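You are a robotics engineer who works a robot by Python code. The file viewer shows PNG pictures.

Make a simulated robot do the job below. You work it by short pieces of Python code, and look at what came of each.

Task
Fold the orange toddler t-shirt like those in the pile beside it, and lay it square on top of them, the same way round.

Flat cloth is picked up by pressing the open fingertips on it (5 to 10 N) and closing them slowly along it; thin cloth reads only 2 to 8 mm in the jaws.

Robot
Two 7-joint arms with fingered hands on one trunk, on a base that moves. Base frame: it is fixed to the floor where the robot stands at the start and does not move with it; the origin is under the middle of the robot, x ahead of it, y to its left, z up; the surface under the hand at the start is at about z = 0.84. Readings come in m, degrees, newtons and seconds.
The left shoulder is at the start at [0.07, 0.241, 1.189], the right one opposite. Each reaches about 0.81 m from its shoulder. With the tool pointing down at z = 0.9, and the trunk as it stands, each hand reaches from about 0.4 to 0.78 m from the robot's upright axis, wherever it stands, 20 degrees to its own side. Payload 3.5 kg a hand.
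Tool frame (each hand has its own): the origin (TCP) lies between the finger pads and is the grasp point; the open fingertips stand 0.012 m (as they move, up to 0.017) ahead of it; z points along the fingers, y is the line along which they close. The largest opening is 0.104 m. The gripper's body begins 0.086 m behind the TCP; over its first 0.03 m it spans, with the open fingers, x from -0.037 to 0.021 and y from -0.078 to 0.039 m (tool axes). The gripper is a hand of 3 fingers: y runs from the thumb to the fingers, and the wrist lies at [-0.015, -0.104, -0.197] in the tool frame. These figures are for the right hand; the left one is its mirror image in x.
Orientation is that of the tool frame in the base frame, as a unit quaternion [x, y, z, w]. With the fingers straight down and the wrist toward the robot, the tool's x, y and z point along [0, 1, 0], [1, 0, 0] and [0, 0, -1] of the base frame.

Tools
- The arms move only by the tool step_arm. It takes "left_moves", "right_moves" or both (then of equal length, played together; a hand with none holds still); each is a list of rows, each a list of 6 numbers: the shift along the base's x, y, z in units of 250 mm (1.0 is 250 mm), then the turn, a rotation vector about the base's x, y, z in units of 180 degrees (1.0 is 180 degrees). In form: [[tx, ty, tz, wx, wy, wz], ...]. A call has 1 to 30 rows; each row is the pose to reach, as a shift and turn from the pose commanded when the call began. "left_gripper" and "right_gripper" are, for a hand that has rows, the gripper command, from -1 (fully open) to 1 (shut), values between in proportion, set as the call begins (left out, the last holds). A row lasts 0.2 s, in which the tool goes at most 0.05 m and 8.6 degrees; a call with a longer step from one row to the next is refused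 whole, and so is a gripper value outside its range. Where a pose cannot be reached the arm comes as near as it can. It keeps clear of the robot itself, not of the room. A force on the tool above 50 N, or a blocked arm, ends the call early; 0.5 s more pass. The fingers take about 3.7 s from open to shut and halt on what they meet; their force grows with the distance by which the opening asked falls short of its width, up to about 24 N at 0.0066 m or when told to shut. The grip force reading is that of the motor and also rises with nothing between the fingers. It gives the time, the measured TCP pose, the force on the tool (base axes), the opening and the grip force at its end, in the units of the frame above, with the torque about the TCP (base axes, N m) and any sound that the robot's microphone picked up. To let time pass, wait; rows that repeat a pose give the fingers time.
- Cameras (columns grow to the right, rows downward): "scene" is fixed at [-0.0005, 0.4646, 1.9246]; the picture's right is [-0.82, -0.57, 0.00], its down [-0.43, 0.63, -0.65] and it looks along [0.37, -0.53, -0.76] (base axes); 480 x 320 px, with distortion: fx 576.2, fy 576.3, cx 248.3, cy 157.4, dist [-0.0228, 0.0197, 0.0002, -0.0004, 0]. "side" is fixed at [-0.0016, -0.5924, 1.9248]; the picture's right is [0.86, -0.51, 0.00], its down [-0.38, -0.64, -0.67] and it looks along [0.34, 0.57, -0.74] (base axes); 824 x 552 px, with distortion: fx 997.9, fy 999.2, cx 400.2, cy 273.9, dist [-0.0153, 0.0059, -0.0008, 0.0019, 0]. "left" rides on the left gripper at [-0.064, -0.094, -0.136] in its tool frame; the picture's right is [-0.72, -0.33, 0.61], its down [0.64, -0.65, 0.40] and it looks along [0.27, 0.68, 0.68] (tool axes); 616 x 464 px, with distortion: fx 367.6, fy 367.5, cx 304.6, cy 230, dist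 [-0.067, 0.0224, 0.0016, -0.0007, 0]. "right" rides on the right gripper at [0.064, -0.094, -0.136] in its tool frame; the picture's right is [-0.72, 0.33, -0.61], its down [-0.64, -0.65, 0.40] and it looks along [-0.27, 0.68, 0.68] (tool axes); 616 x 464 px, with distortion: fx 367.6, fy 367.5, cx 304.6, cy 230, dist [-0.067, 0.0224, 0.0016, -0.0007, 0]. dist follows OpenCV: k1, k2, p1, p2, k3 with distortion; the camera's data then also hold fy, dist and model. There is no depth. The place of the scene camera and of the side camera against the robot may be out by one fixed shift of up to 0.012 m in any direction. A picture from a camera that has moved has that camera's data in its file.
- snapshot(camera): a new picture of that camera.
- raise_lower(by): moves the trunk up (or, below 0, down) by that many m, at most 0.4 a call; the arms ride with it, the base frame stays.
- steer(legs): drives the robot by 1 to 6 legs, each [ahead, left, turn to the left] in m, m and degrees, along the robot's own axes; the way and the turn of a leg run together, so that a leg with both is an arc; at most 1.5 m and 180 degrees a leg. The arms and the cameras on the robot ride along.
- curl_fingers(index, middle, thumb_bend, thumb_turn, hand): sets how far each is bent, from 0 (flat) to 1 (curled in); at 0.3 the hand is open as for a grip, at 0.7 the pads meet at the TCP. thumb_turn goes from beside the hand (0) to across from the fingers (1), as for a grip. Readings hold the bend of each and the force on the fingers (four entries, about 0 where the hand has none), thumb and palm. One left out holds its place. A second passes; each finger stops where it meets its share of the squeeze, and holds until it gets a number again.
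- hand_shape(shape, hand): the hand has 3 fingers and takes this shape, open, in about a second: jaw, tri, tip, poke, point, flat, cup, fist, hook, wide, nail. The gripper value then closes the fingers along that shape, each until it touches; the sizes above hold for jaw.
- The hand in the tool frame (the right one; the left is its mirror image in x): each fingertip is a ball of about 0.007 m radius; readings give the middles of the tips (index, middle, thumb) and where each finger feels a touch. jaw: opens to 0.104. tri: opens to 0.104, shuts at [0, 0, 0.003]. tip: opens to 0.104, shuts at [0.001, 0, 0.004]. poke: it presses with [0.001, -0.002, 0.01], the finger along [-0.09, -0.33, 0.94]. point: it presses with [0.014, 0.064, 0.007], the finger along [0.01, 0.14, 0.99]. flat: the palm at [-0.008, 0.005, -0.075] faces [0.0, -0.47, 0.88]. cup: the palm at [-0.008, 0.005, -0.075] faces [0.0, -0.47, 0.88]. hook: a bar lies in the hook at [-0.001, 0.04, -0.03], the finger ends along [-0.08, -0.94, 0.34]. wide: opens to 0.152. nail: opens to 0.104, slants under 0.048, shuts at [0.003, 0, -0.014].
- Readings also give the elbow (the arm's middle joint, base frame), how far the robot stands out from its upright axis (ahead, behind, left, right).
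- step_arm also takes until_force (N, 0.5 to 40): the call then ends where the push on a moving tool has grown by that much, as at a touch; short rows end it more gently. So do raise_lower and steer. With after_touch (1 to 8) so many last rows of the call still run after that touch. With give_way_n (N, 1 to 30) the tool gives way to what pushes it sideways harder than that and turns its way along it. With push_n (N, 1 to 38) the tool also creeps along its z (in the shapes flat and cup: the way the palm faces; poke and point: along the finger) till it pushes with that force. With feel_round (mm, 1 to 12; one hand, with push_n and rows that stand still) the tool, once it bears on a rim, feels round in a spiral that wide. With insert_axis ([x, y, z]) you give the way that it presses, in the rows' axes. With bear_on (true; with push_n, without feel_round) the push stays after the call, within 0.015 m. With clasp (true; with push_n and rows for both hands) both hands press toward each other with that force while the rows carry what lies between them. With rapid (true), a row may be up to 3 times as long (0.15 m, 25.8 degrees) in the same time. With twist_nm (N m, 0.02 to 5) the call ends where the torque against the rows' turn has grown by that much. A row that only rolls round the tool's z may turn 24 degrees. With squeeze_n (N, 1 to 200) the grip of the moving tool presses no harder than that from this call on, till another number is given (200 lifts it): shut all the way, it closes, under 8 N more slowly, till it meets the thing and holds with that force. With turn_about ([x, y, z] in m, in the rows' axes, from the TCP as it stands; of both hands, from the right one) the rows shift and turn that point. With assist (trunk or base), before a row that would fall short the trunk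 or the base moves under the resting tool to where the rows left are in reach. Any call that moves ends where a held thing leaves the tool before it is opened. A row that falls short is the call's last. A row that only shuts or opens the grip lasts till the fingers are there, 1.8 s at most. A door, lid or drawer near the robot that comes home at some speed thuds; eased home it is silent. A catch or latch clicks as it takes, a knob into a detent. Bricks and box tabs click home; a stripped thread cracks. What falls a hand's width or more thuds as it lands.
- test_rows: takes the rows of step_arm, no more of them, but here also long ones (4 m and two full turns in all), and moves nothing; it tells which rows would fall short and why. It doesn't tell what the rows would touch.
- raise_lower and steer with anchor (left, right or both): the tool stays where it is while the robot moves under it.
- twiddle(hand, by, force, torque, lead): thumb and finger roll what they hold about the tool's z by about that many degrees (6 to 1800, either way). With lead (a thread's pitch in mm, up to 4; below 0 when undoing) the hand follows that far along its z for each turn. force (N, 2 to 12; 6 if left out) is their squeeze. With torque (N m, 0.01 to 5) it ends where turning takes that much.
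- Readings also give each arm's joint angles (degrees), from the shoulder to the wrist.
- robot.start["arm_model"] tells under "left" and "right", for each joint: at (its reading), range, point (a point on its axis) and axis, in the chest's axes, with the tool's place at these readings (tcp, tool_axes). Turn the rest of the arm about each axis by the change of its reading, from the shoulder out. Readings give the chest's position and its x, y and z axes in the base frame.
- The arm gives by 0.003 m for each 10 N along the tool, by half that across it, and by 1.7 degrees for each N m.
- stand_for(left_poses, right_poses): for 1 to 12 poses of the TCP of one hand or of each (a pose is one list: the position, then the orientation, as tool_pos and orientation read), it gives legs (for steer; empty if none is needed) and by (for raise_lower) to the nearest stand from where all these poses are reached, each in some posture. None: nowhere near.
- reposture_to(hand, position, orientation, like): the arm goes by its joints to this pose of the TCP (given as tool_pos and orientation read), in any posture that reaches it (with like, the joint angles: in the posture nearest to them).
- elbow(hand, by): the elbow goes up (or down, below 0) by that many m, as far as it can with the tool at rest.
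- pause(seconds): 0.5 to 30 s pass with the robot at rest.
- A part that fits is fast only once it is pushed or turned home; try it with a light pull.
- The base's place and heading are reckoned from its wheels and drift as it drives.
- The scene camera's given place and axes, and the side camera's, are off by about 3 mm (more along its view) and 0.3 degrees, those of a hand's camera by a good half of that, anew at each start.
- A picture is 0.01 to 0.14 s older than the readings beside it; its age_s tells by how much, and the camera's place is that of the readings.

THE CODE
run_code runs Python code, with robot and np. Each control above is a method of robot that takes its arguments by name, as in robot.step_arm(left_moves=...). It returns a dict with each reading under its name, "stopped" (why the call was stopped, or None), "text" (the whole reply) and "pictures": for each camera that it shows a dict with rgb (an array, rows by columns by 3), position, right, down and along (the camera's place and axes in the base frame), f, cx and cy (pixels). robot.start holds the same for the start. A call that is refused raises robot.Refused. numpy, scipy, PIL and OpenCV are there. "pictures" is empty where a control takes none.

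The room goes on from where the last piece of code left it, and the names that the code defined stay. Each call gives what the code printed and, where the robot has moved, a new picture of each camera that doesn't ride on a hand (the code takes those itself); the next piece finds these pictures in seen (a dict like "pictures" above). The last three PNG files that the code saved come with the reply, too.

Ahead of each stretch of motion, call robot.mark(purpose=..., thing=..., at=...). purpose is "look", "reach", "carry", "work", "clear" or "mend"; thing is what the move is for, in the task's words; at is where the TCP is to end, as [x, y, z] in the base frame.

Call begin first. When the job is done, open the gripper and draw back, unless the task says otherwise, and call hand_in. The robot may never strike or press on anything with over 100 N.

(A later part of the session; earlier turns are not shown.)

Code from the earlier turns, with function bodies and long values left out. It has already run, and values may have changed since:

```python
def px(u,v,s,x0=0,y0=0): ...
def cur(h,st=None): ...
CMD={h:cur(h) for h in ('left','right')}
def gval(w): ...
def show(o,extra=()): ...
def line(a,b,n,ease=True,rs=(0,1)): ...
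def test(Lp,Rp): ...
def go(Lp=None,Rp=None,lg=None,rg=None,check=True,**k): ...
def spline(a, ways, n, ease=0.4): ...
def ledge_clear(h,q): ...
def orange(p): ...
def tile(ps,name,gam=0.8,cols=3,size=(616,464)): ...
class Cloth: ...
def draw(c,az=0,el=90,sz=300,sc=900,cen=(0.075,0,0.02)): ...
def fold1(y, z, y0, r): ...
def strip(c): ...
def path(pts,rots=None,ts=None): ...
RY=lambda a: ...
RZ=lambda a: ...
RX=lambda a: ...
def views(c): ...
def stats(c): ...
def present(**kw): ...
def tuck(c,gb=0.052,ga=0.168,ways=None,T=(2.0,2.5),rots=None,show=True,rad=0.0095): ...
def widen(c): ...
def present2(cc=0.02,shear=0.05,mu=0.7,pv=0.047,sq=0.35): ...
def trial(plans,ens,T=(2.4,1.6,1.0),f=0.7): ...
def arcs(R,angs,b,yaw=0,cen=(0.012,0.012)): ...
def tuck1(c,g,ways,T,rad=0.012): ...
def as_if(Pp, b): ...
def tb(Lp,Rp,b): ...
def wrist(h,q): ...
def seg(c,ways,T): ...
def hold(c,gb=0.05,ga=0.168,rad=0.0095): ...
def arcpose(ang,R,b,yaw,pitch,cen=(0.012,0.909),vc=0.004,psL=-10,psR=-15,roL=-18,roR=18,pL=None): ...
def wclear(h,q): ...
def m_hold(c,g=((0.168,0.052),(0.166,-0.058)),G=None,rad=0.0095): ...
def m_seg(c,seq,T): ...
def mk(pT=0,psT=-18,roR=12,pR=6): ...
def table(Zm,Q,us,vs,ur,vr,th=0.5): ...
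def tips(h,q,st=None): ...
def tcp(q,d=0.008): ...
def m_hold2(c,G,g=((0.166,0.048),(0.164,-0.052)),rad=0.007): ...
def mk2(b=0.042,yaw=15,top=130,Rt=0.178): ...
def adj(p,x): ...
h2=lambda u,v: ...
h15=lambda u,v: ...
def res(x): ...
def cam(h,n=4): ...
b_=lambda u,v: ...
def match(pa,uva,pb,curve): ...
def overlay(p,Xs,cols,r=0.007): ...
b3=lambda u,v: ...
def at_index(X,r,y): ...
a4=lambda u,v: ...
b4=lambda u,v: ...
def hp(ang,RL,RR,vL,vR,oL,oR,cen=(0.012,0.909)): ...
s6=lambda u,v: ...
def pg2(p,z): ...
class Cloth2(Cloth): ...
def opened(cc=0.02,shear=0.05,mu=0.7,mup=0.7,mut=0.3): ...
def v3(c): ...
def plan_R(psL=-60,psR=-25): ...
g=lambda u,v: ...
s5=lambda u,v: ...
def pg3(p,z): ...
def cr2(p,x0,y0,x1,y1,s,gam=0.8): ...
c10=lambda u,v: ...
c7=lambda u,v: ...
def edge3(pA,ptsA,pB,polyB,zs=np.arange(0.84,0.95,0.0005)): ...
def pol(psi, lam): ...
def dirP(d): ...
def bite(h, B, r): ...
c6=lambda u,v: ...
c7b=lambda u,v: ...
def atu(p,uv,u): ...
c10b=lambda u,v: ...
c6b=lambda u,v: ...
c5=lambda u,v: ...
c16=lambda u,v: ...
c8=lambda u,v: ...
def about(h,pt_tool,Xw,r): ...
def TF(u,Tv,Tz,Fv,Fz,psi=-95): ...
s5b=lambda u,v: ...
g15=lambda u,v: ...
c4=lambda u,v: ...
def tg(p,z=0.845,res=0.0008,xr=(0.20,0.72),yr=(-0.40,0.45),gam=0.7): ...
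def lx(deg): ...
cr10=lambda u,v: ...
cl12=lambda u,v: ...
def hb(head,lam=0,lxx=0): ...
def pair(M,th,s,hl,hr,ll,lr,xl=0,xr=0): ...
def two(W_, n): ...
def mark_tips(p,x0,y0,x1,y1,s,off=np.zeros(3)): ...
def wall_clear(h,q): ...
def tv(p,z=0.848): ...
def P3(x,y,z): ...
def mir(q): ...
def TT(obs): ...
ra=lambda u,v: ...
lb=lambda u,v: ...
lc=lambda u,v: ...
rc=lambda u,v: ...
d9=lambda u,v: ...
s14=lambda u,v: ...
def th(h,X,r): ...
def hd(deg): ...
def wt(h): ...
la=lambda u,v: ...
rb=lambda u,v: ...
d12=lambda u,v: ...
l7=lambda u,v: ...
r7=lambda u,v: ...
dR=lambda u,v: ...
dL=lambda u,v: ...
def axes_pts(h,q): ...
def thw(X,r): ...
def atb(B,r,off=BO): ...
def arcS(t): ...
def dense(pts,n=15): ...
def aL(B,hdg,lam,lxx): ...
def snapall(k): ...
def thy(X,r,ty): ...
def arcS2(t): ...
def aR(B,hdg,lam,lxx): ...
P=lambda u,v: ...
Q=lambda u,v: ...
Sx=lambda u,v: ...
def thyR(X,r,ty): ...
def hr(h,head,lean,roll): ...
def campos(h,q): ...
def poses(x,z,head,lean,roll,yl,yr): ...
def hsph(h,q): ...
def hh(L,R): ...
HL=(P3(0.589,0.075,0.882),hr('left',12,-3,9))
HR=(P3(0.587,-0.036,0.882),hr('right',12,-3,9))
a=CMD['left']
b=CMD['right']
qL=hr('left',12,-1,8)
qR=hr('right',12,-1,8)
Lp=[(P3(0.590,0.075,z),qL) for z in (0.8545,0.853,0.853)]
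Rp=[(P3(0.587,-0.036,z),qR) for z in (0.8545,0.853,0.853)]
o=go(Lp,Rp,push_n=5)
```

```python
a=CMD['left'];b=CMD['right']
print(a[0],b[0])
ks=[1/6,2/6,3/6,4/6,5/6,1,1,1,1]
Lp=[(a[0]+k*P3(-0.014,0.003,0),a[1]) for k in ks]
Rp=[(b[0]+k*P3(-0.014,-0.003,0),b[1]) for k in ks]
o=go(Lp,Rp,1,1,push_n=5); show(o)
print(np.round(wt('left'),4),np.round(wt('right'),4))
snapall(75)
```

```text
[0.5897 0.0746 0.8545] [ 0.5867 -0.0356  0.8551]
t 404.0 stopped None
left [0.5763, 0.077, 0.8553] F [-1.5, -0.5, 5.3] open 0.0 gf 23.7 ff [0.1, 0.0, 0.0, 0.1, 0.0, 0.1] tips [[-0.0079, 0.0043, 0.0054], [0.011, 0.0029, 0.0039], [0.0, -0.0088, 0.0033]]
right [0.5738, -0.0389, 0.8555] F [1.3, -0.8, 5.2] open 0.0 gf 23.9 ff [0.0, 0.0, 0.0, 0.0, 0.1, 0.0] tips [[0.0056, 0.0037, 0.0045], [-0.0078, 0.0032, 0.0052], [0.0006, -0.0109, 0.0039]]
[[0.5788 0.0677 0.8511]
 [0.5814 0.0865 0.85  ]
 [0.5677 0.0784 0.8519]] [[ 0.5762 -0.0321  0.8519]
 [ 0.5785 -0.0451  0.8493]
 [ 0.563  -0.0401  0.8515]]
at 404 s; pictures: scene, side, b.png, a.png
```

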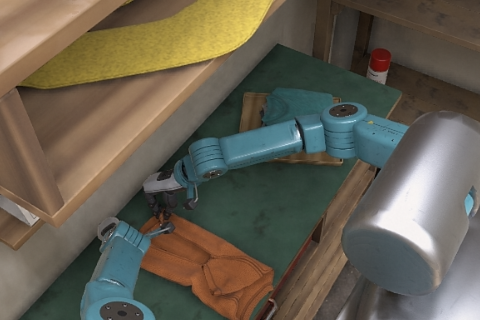

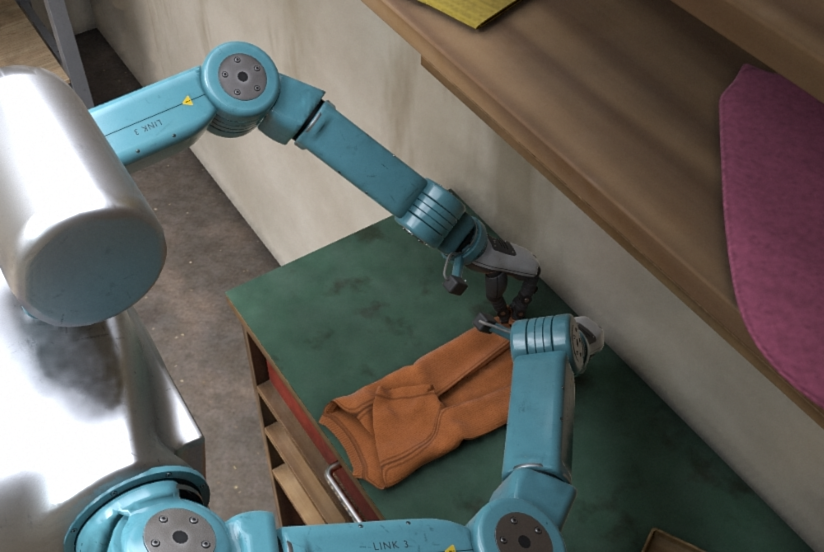

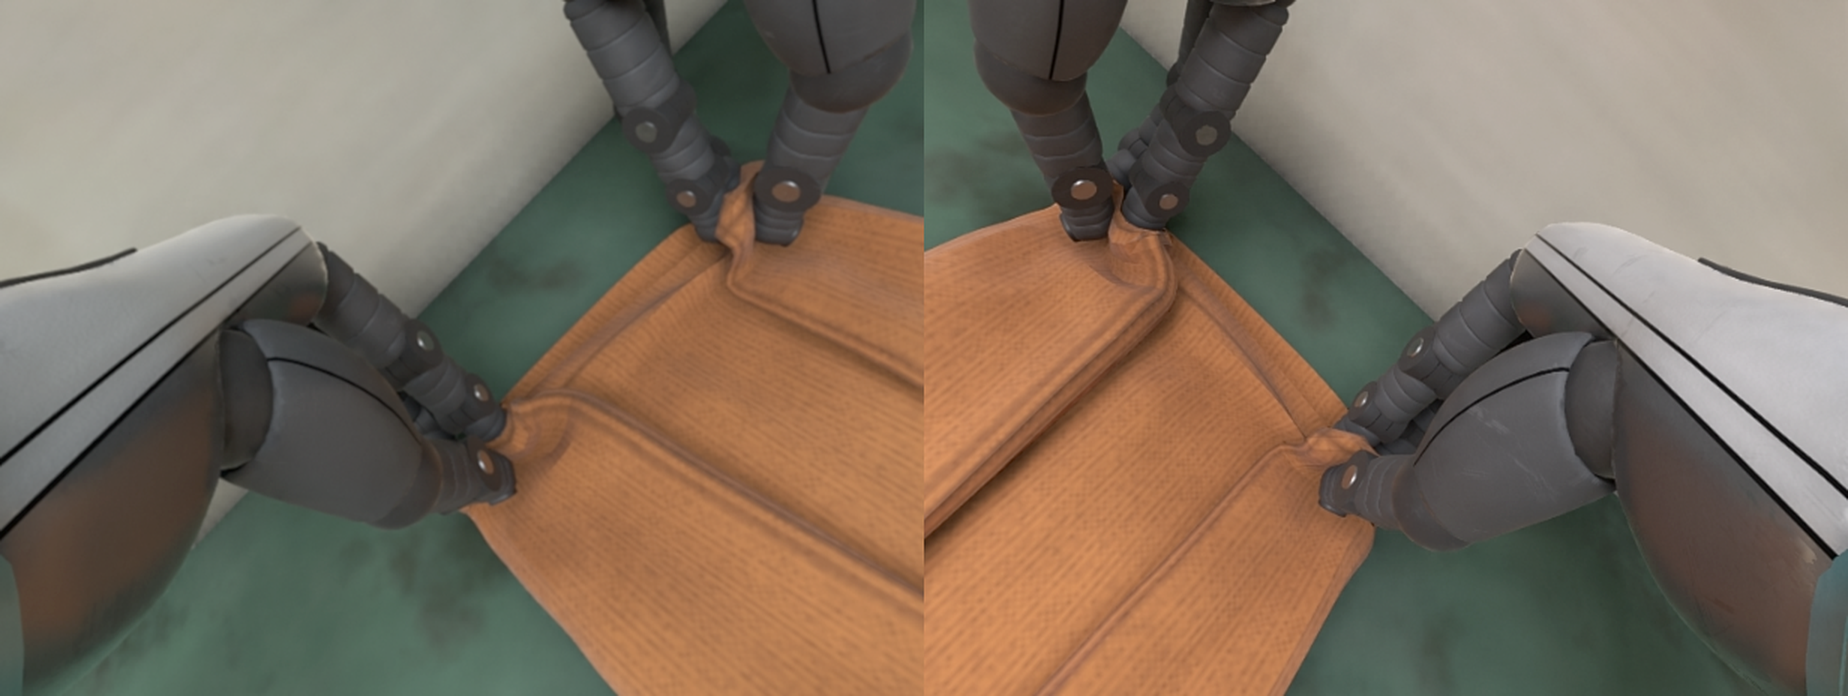

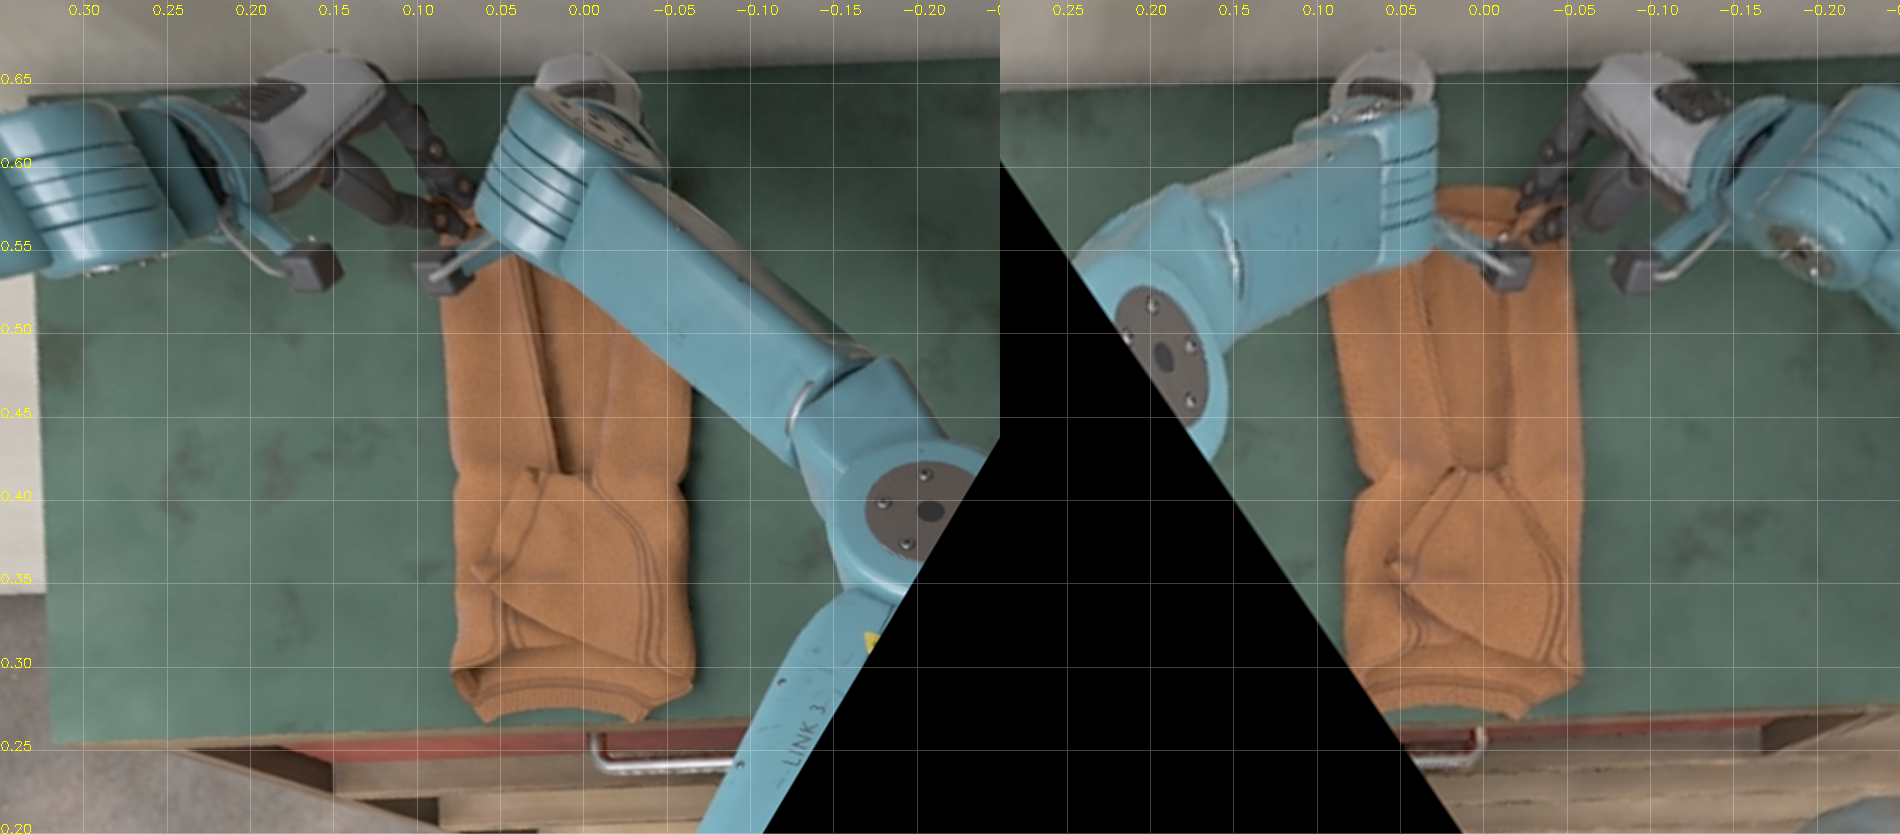

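```python
CMD['left']=cur('left'); CMD['right']=cur('right')
OFF=np.array([0,-0.003,0.004])
def hp(x,z,yc,head,lean,roll,s=0.117,dx=0.0015):
    rl=hr('left',head,lean,roll); rr=hr('right',head,lean,roll)
    return (P3(x+dx,yc+s/2,z)-rl.apply(OFF),rl),(P3(x-dx,yc-s/2,z)-rr.apply(OFF),rr)
print(CMD['left'][0]+CMD['left'][1].apply(OFF),CMD['right'][0]+CMD['right'][1].apply(OFF))
WA=[hp(0.563,0.885,0.019,12,-2,8),hp(0.536,0.928,0.018,12,-3,8),hp(0.495,0.962,0.016,12,0,8)]
WB=[hp(0.447,0.977,0.014,13,6,8),hp(0.40,0.966,0.012,15,15,8),hp(0.362,0.938,0.010,17,24,8),hp(0.338,0.910,0.008,19,31,8)]
WC=[hp(0.32,0.885,0.008,20,36,8)]
Lp=[w[0] for w in WA+WB+WC];Rp=[w[1] for w in WA+WB+WC]
print(test(Lp,Rp)['text'][:500])
print(np.round([hh(l,r) for l,r in zip(Lp,Rp)],3),np.round([wclear('left',q) for q in Lp],3),np.round([ledge_clear('left',q) for q in Lp],3))
robot.mark(purpose='work',thing="orange t-shirt: fold the hem up to the shoulders",at=[0.32,0.067,0.885])
Lp,Rp=two(WA,11)
o=go(Lp,Rp); show(o)
snapall(76)
```

```text
[0.5733 0.0771 0.8513] [ 0.5708 -0.039   0.8515]
every row is in reach
left fingertips at the last pose, as now bent (base frame): [[0.325, 0.059, 0.886], [0.33, 0.076, 0.885], [0.318, 0.069, 0.878]]
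right fingertips at the last pose, as now bent (base frame): [[0.32, -0.044, 0.886], [0.327, -0.06, 0.883], [0.312, -0.052, 0.876]]
[0.02  0.019 0.021 0.028 0.042 0.055 0.068 0.074] [0.107 0.107 0.155 0.222 0.296 0.363 0.413 0.452] [0.109 0.068 0.064 0.091 0.152 0.21  0.253 0.288]
t 407.1 stopped None
left [0.4995, 0.0752, 0.9628] F [-0.4, -1.5, -1.0] open 0.0 gf 23.9 ff [0.1, 0.0, 0.0, 0.0, 0.0, 0.1] tips [[-0.0066, 0.0036, 0.0054], [0.011, 0.0029, 0.0039], [0.0012, -0.0082, 0.004]]
right [0.4956, -0.0433, 0.9626] F [-0.1, 1.3, 0.0] open 0.0 gf 23.8 ff [0.0, 0.1, 0.1, 0.0, 0.0, 0.0] tips [[0.0056, 0.0037, 0.0045], [-0.0112, 0.0019, 0.0051], [-0.0001, -0.0108, 0.0035]]
at 407 s; pictures: scene, side, b.png, a.png
```

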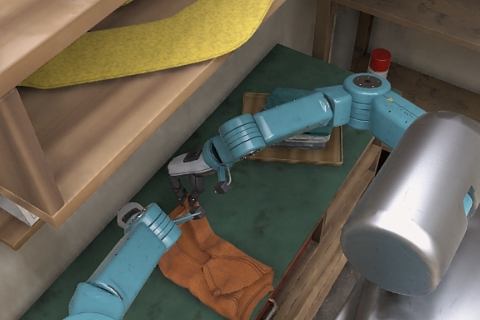

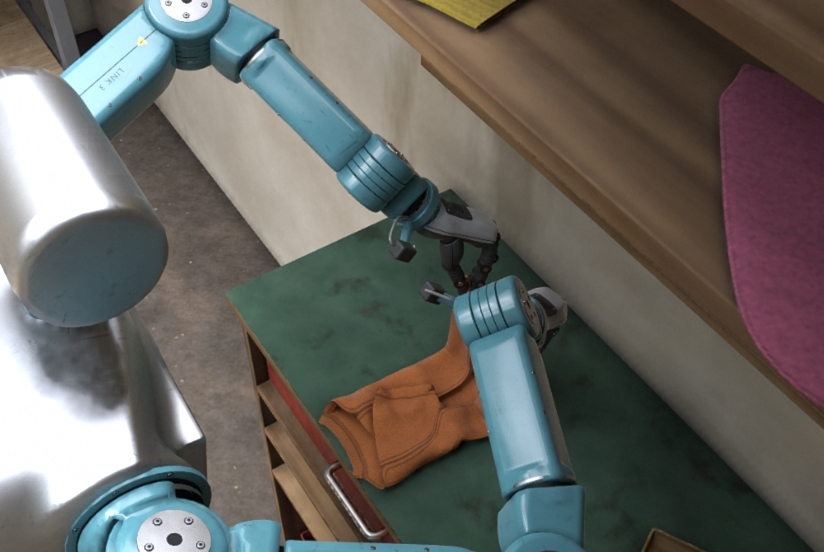

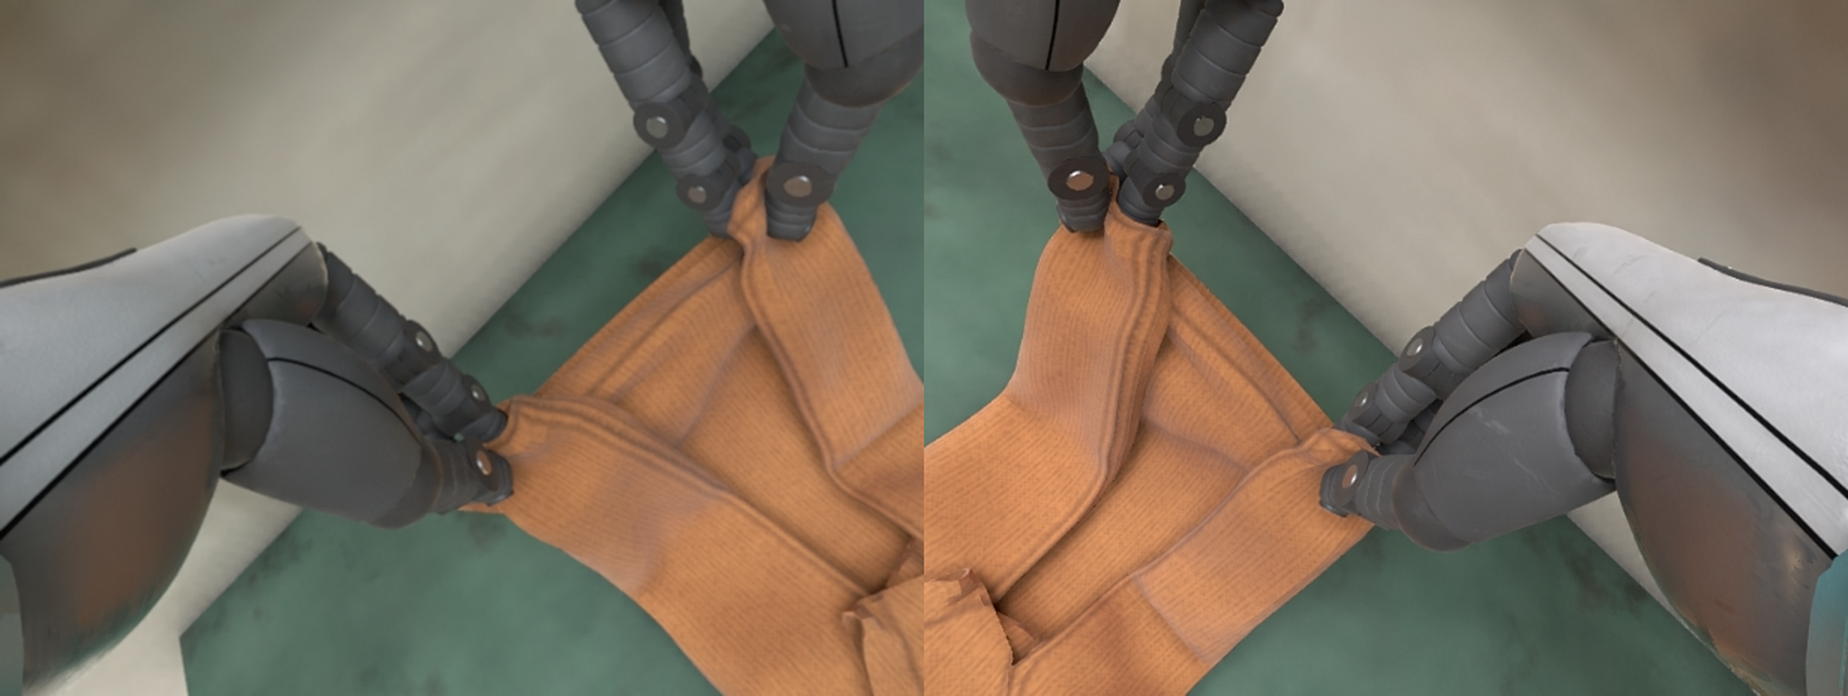

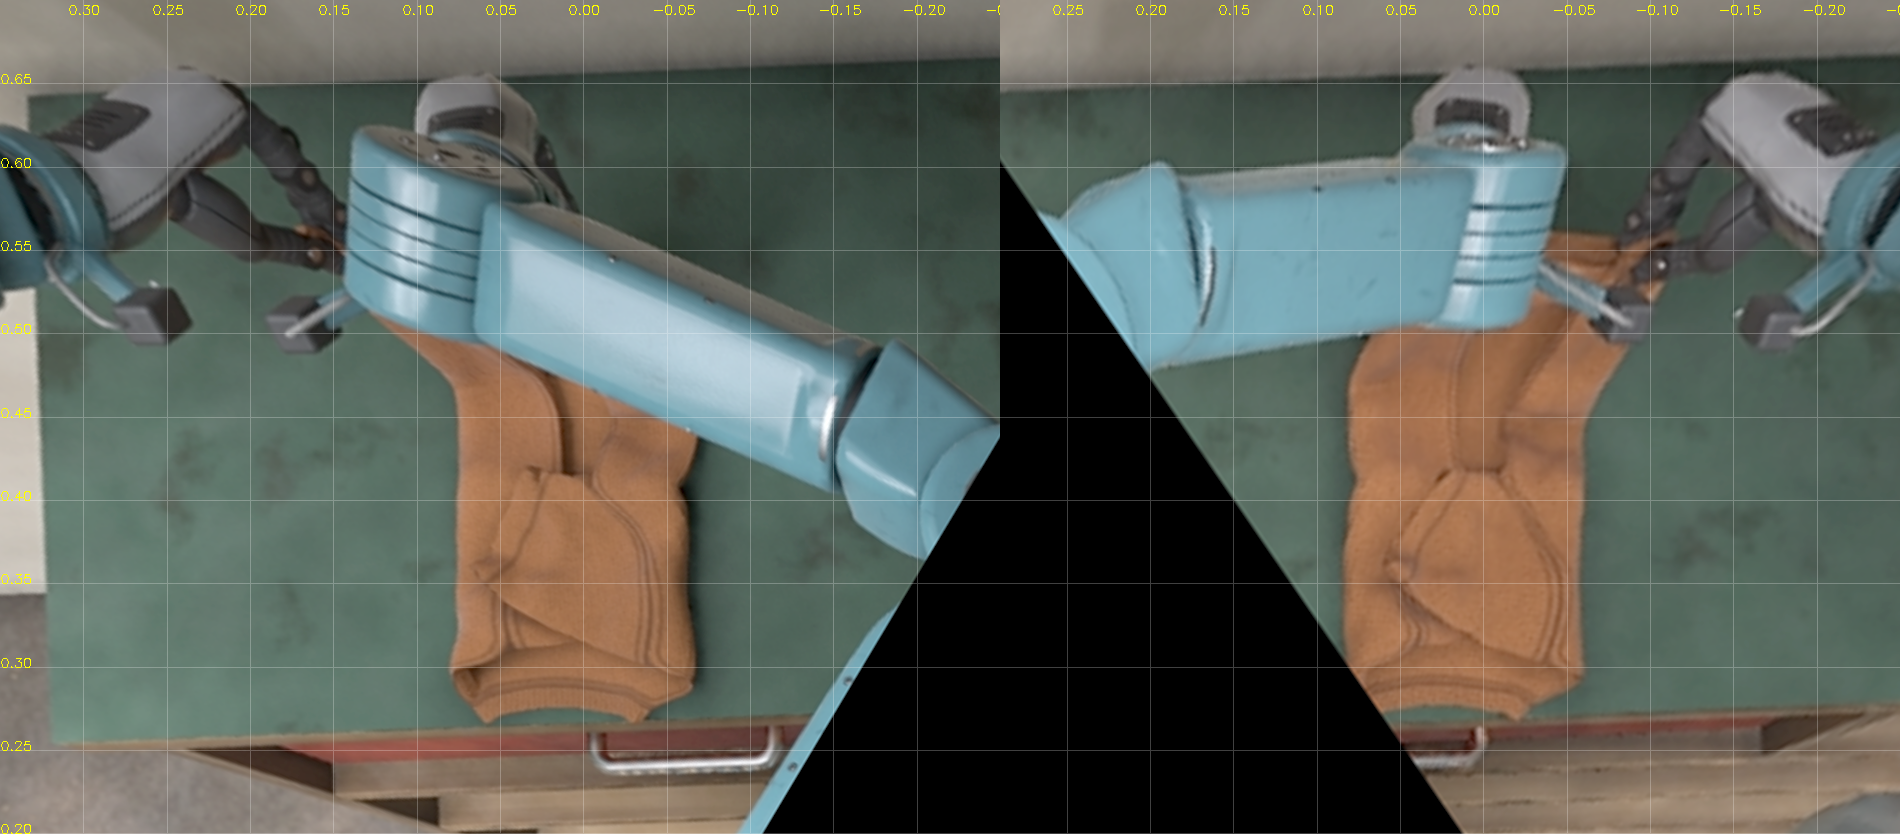

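```python
Lp,Rp=two(WB,14)
o=go(Lp,Rp); show(o)
snapall(77)
```

```text
t 410.2 stopped None
left [0.3393, 0.0681, 0.9118] F [-0.6, 0.7, -0.5] open 0.0 gf 23.4 ff [0.0, 0.0, 0.0, 0.0, 0.0, 0.0] tips [[-0.0066, 0.0036, 0.0054], [0.0115, 0.0042, 0.0046], [0.0012, -0.0082, 0.004]]
right [0.336, -0.051, 0.9118] F [0.5, 0.2, -0.7] open 0.0 gf 24.2 ff [0.1, 0.1, 0.0, 0.1, 0.0, 0.0] tips [[0.0056, 0.0037, 0.0045], [-0.0112, 0.0019, 0.0051], [0.0, -0.0099, 0.0025]]
at 410 s; pictures: scene, side, b.png, a.png
```

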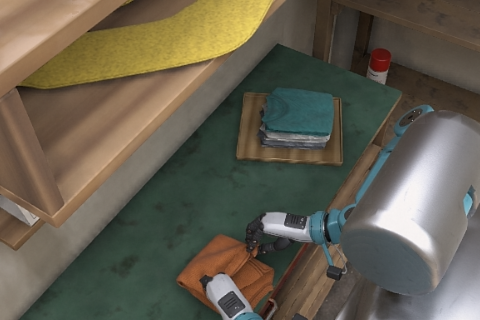

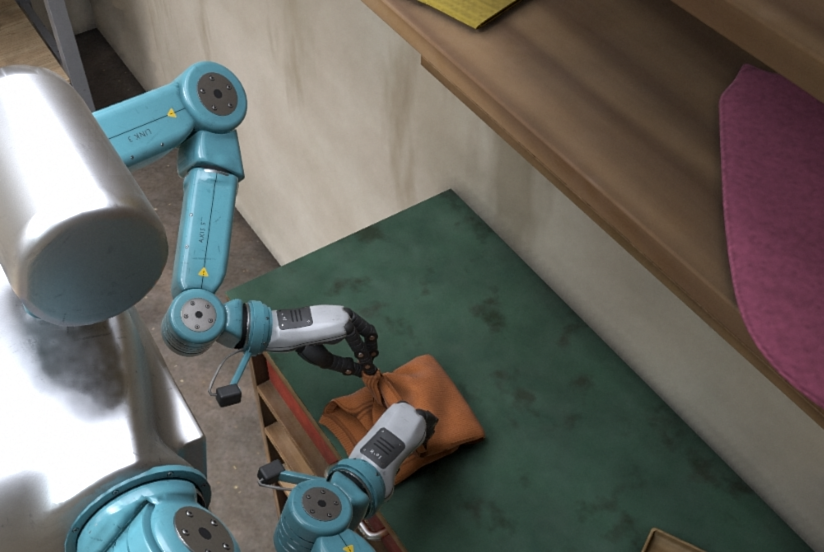

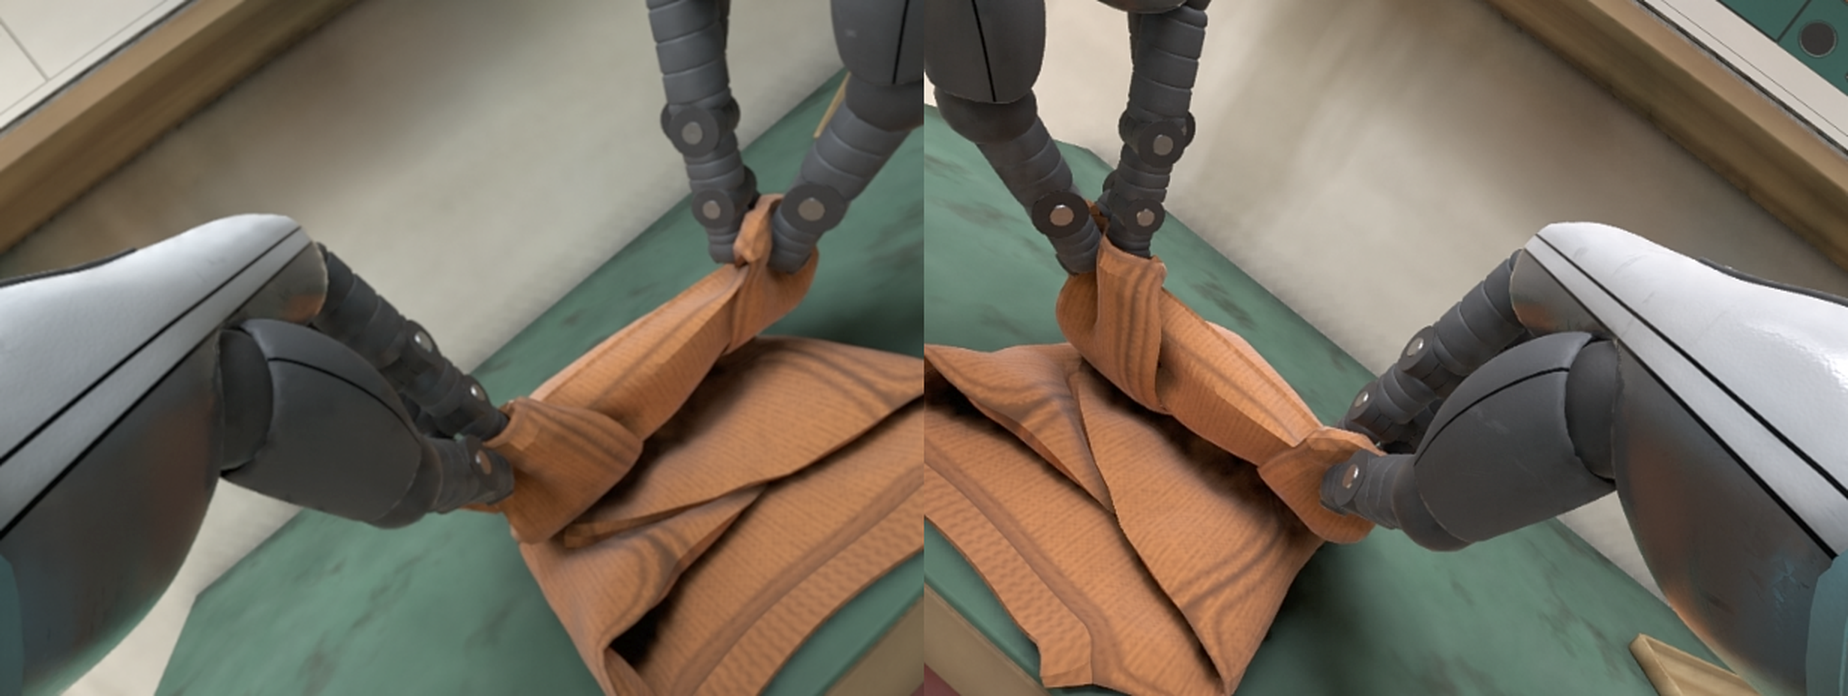

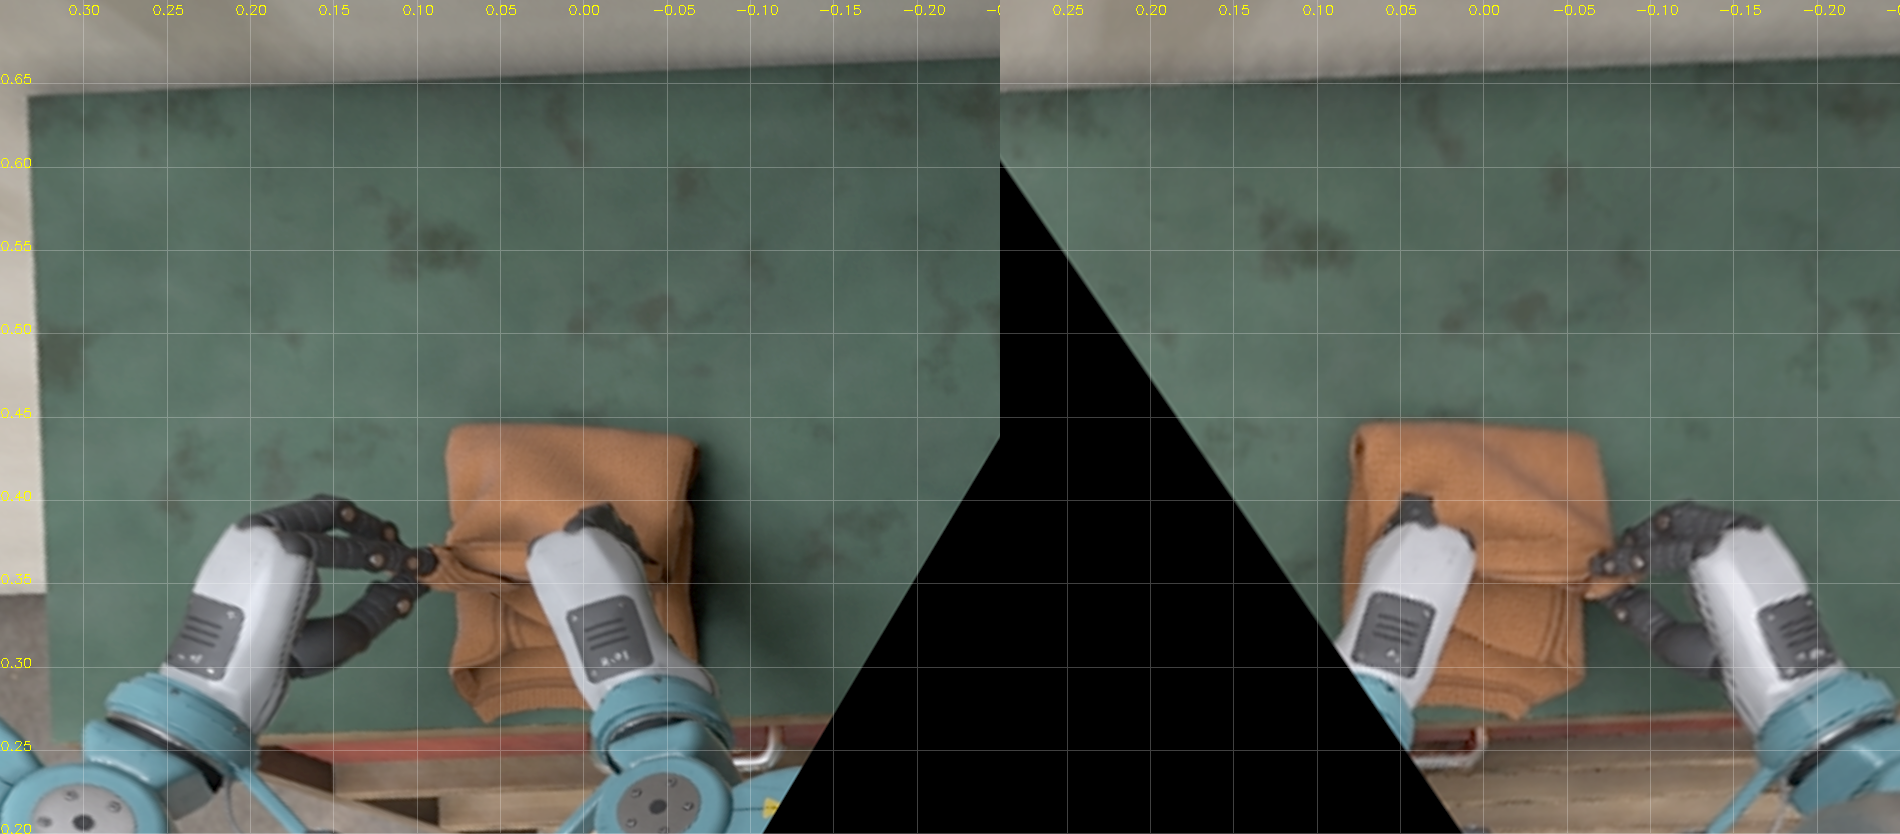

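```python
E=hp(0.3215,0.888,0.008,20,38,8,dx=-0.0025)
Lp,Rp=two([E],5)
o=go(Lp,Rp); show(o)
tl=wt('left')[2]; tr_=wt('right')[2]; print(tl,tr_)
snapall(78)
```

```text
t 411.8 stopped None
left [0.3187, 0.0676, 0.89] F [-0.3, 0.3, -0.7] open 0.0 gf 24.2 ff [0.0, 0.0, 0.1, 0.0, 0.0, 0.0] tips [[-0.0066, 0.0036, 0.0054], [0.0115, 0.0042, 0.0046], [0.0012, -0.0082, 0.004]]
right [0.3228, -0.0513, 0.8896] F [0.9, 0.2, -0.6] open 0.0 gf 24.4 ff [0.0, 0.0, 0.1, 0.1, 0.1, 0.0] tips [[0.0056, 0.0037, 0.0045], [-0.0112, 0.0019, 0.0051], [0.0, -0.0099, 0.0025]]
[0.3154 0.0689 0.8815] [ 0.3168 -0.0523  0.8814]
at 412 s; pictures: scene, side, b.png, a.png
```

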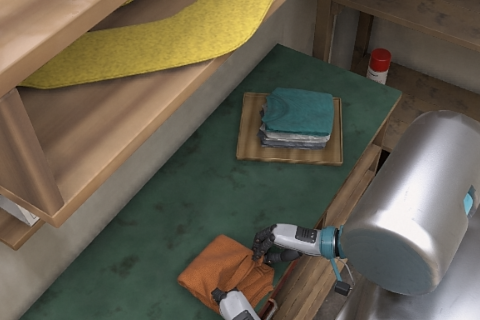

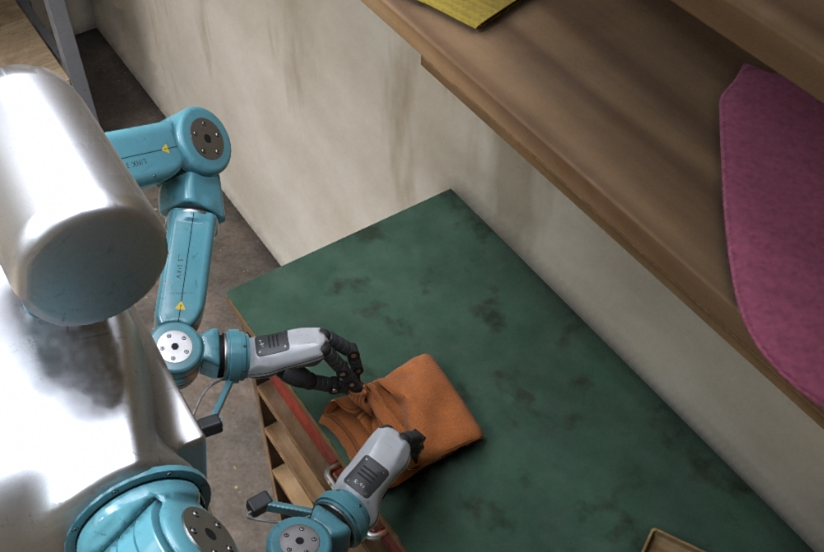

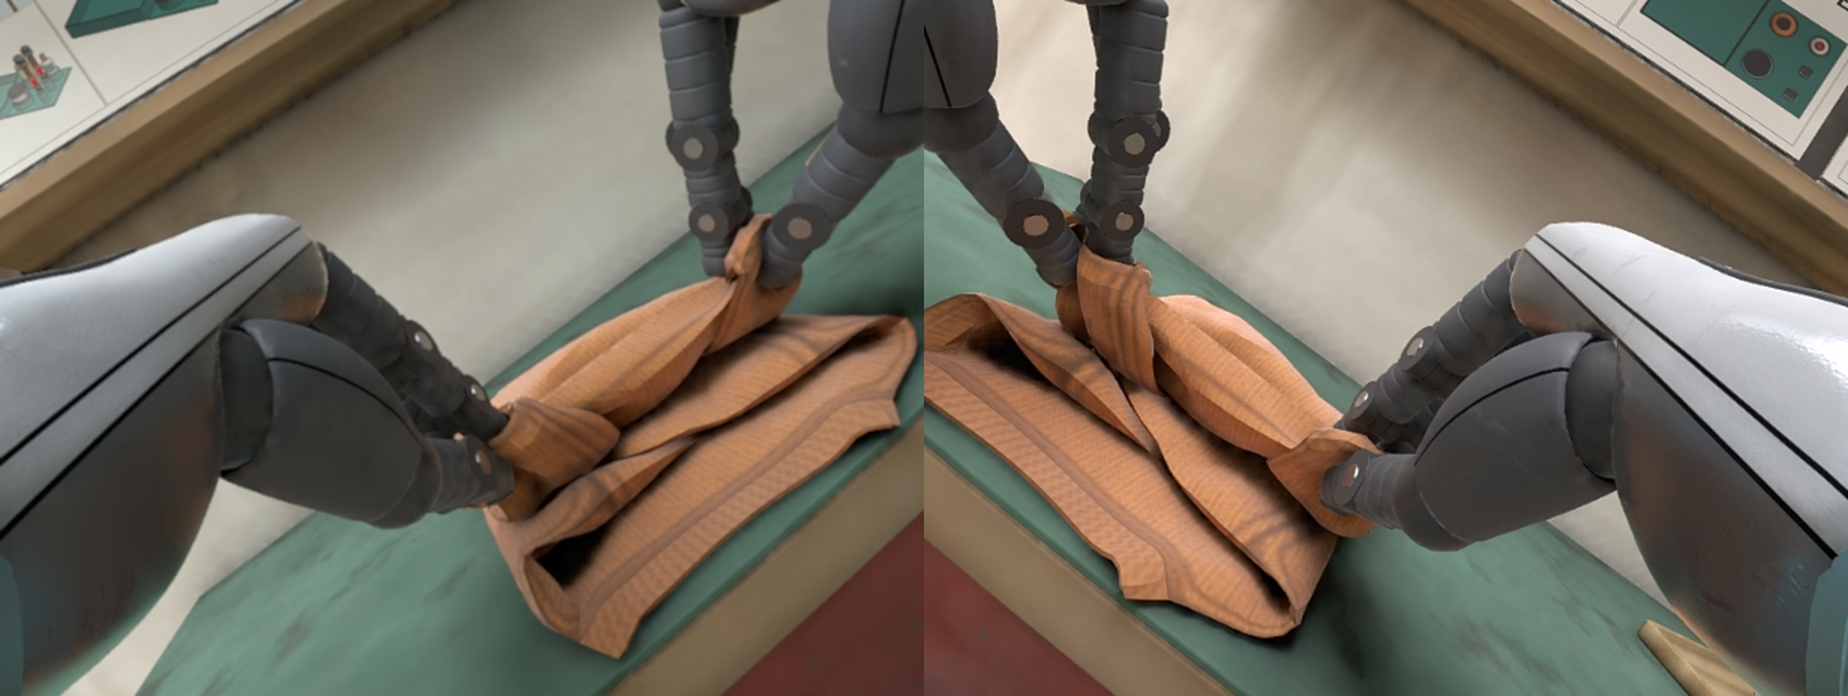

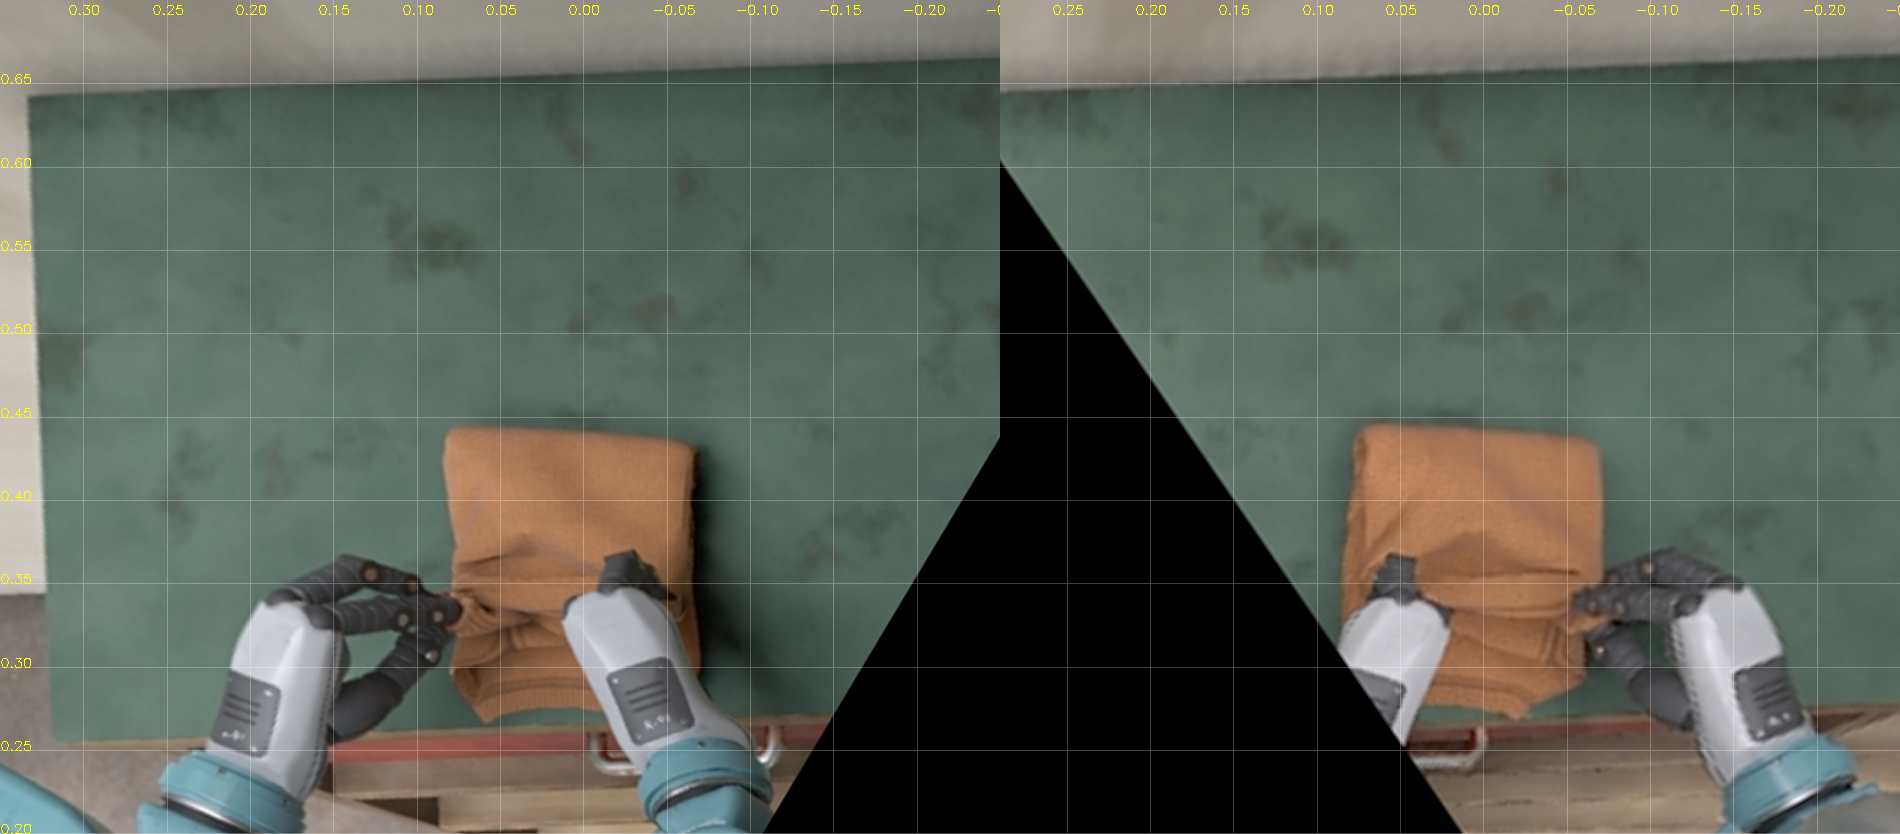

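```python
robot.mark(purpose='clear',thing="orange t-shirt's hem",at=[0.33,0.064,0.90])
a=CMD['left'];b=CMD['right']
ks=[1/6,2/6,3/6,4/6,5/6,1,1,1]
dl=a[1].apply([0,0.017,0]); dr=b[1].apply([0,0.017,0])
Lp=[(a[0]+k*dl,a[1]) for k in ks]; Rp=[(b[0]+k*dr,b[1]) for k in ks]
o=go(Lp,Rp,gval(0.036),gval(0.036)); show(o)
print(np.round(wt('left'),4),np.round(wt('right'),4))
snapall(79)
```

```text
t 413.5 stopped None
left [0.3313, 0.0653, 0.9002] F [-0.8, 0.7, -0.9] open 0.0367 gf 0.1 ff [0.0, 0.1, 0.0, 0.0, 0.0, 0.1] tips [[-0.0053, 0.025, 0.0047], [0.011, 0.025, 0.0043], [-0.0004, -0.0256, 0.0034]]
right [0.3357, -0.0486, 0.9006] F [0.0, -0.4, -0.5] open 0.037 gf 0.0 ff [0.0, 0.0, 0.0, 0.0, 0.0, 0.0] tips [[0.0057, 0.0252, 0.0034], [-0.0106, 0.0253, 0.0039], [0.0002, -0.0265, 0.003]]
[[0.3508 0.0544 0.9135]
 [0.356  0.0698 0.9117]
 [0.3142 0.0684 0.8811]] [[ 0.3545 -0.0376  0.9149]
 [ 0.3604 -0.0526  0.9125]
 [ 0.3176 -0.0523  0.8814]]
at 414 s; pictures: scene, side, b.png, a.png
```

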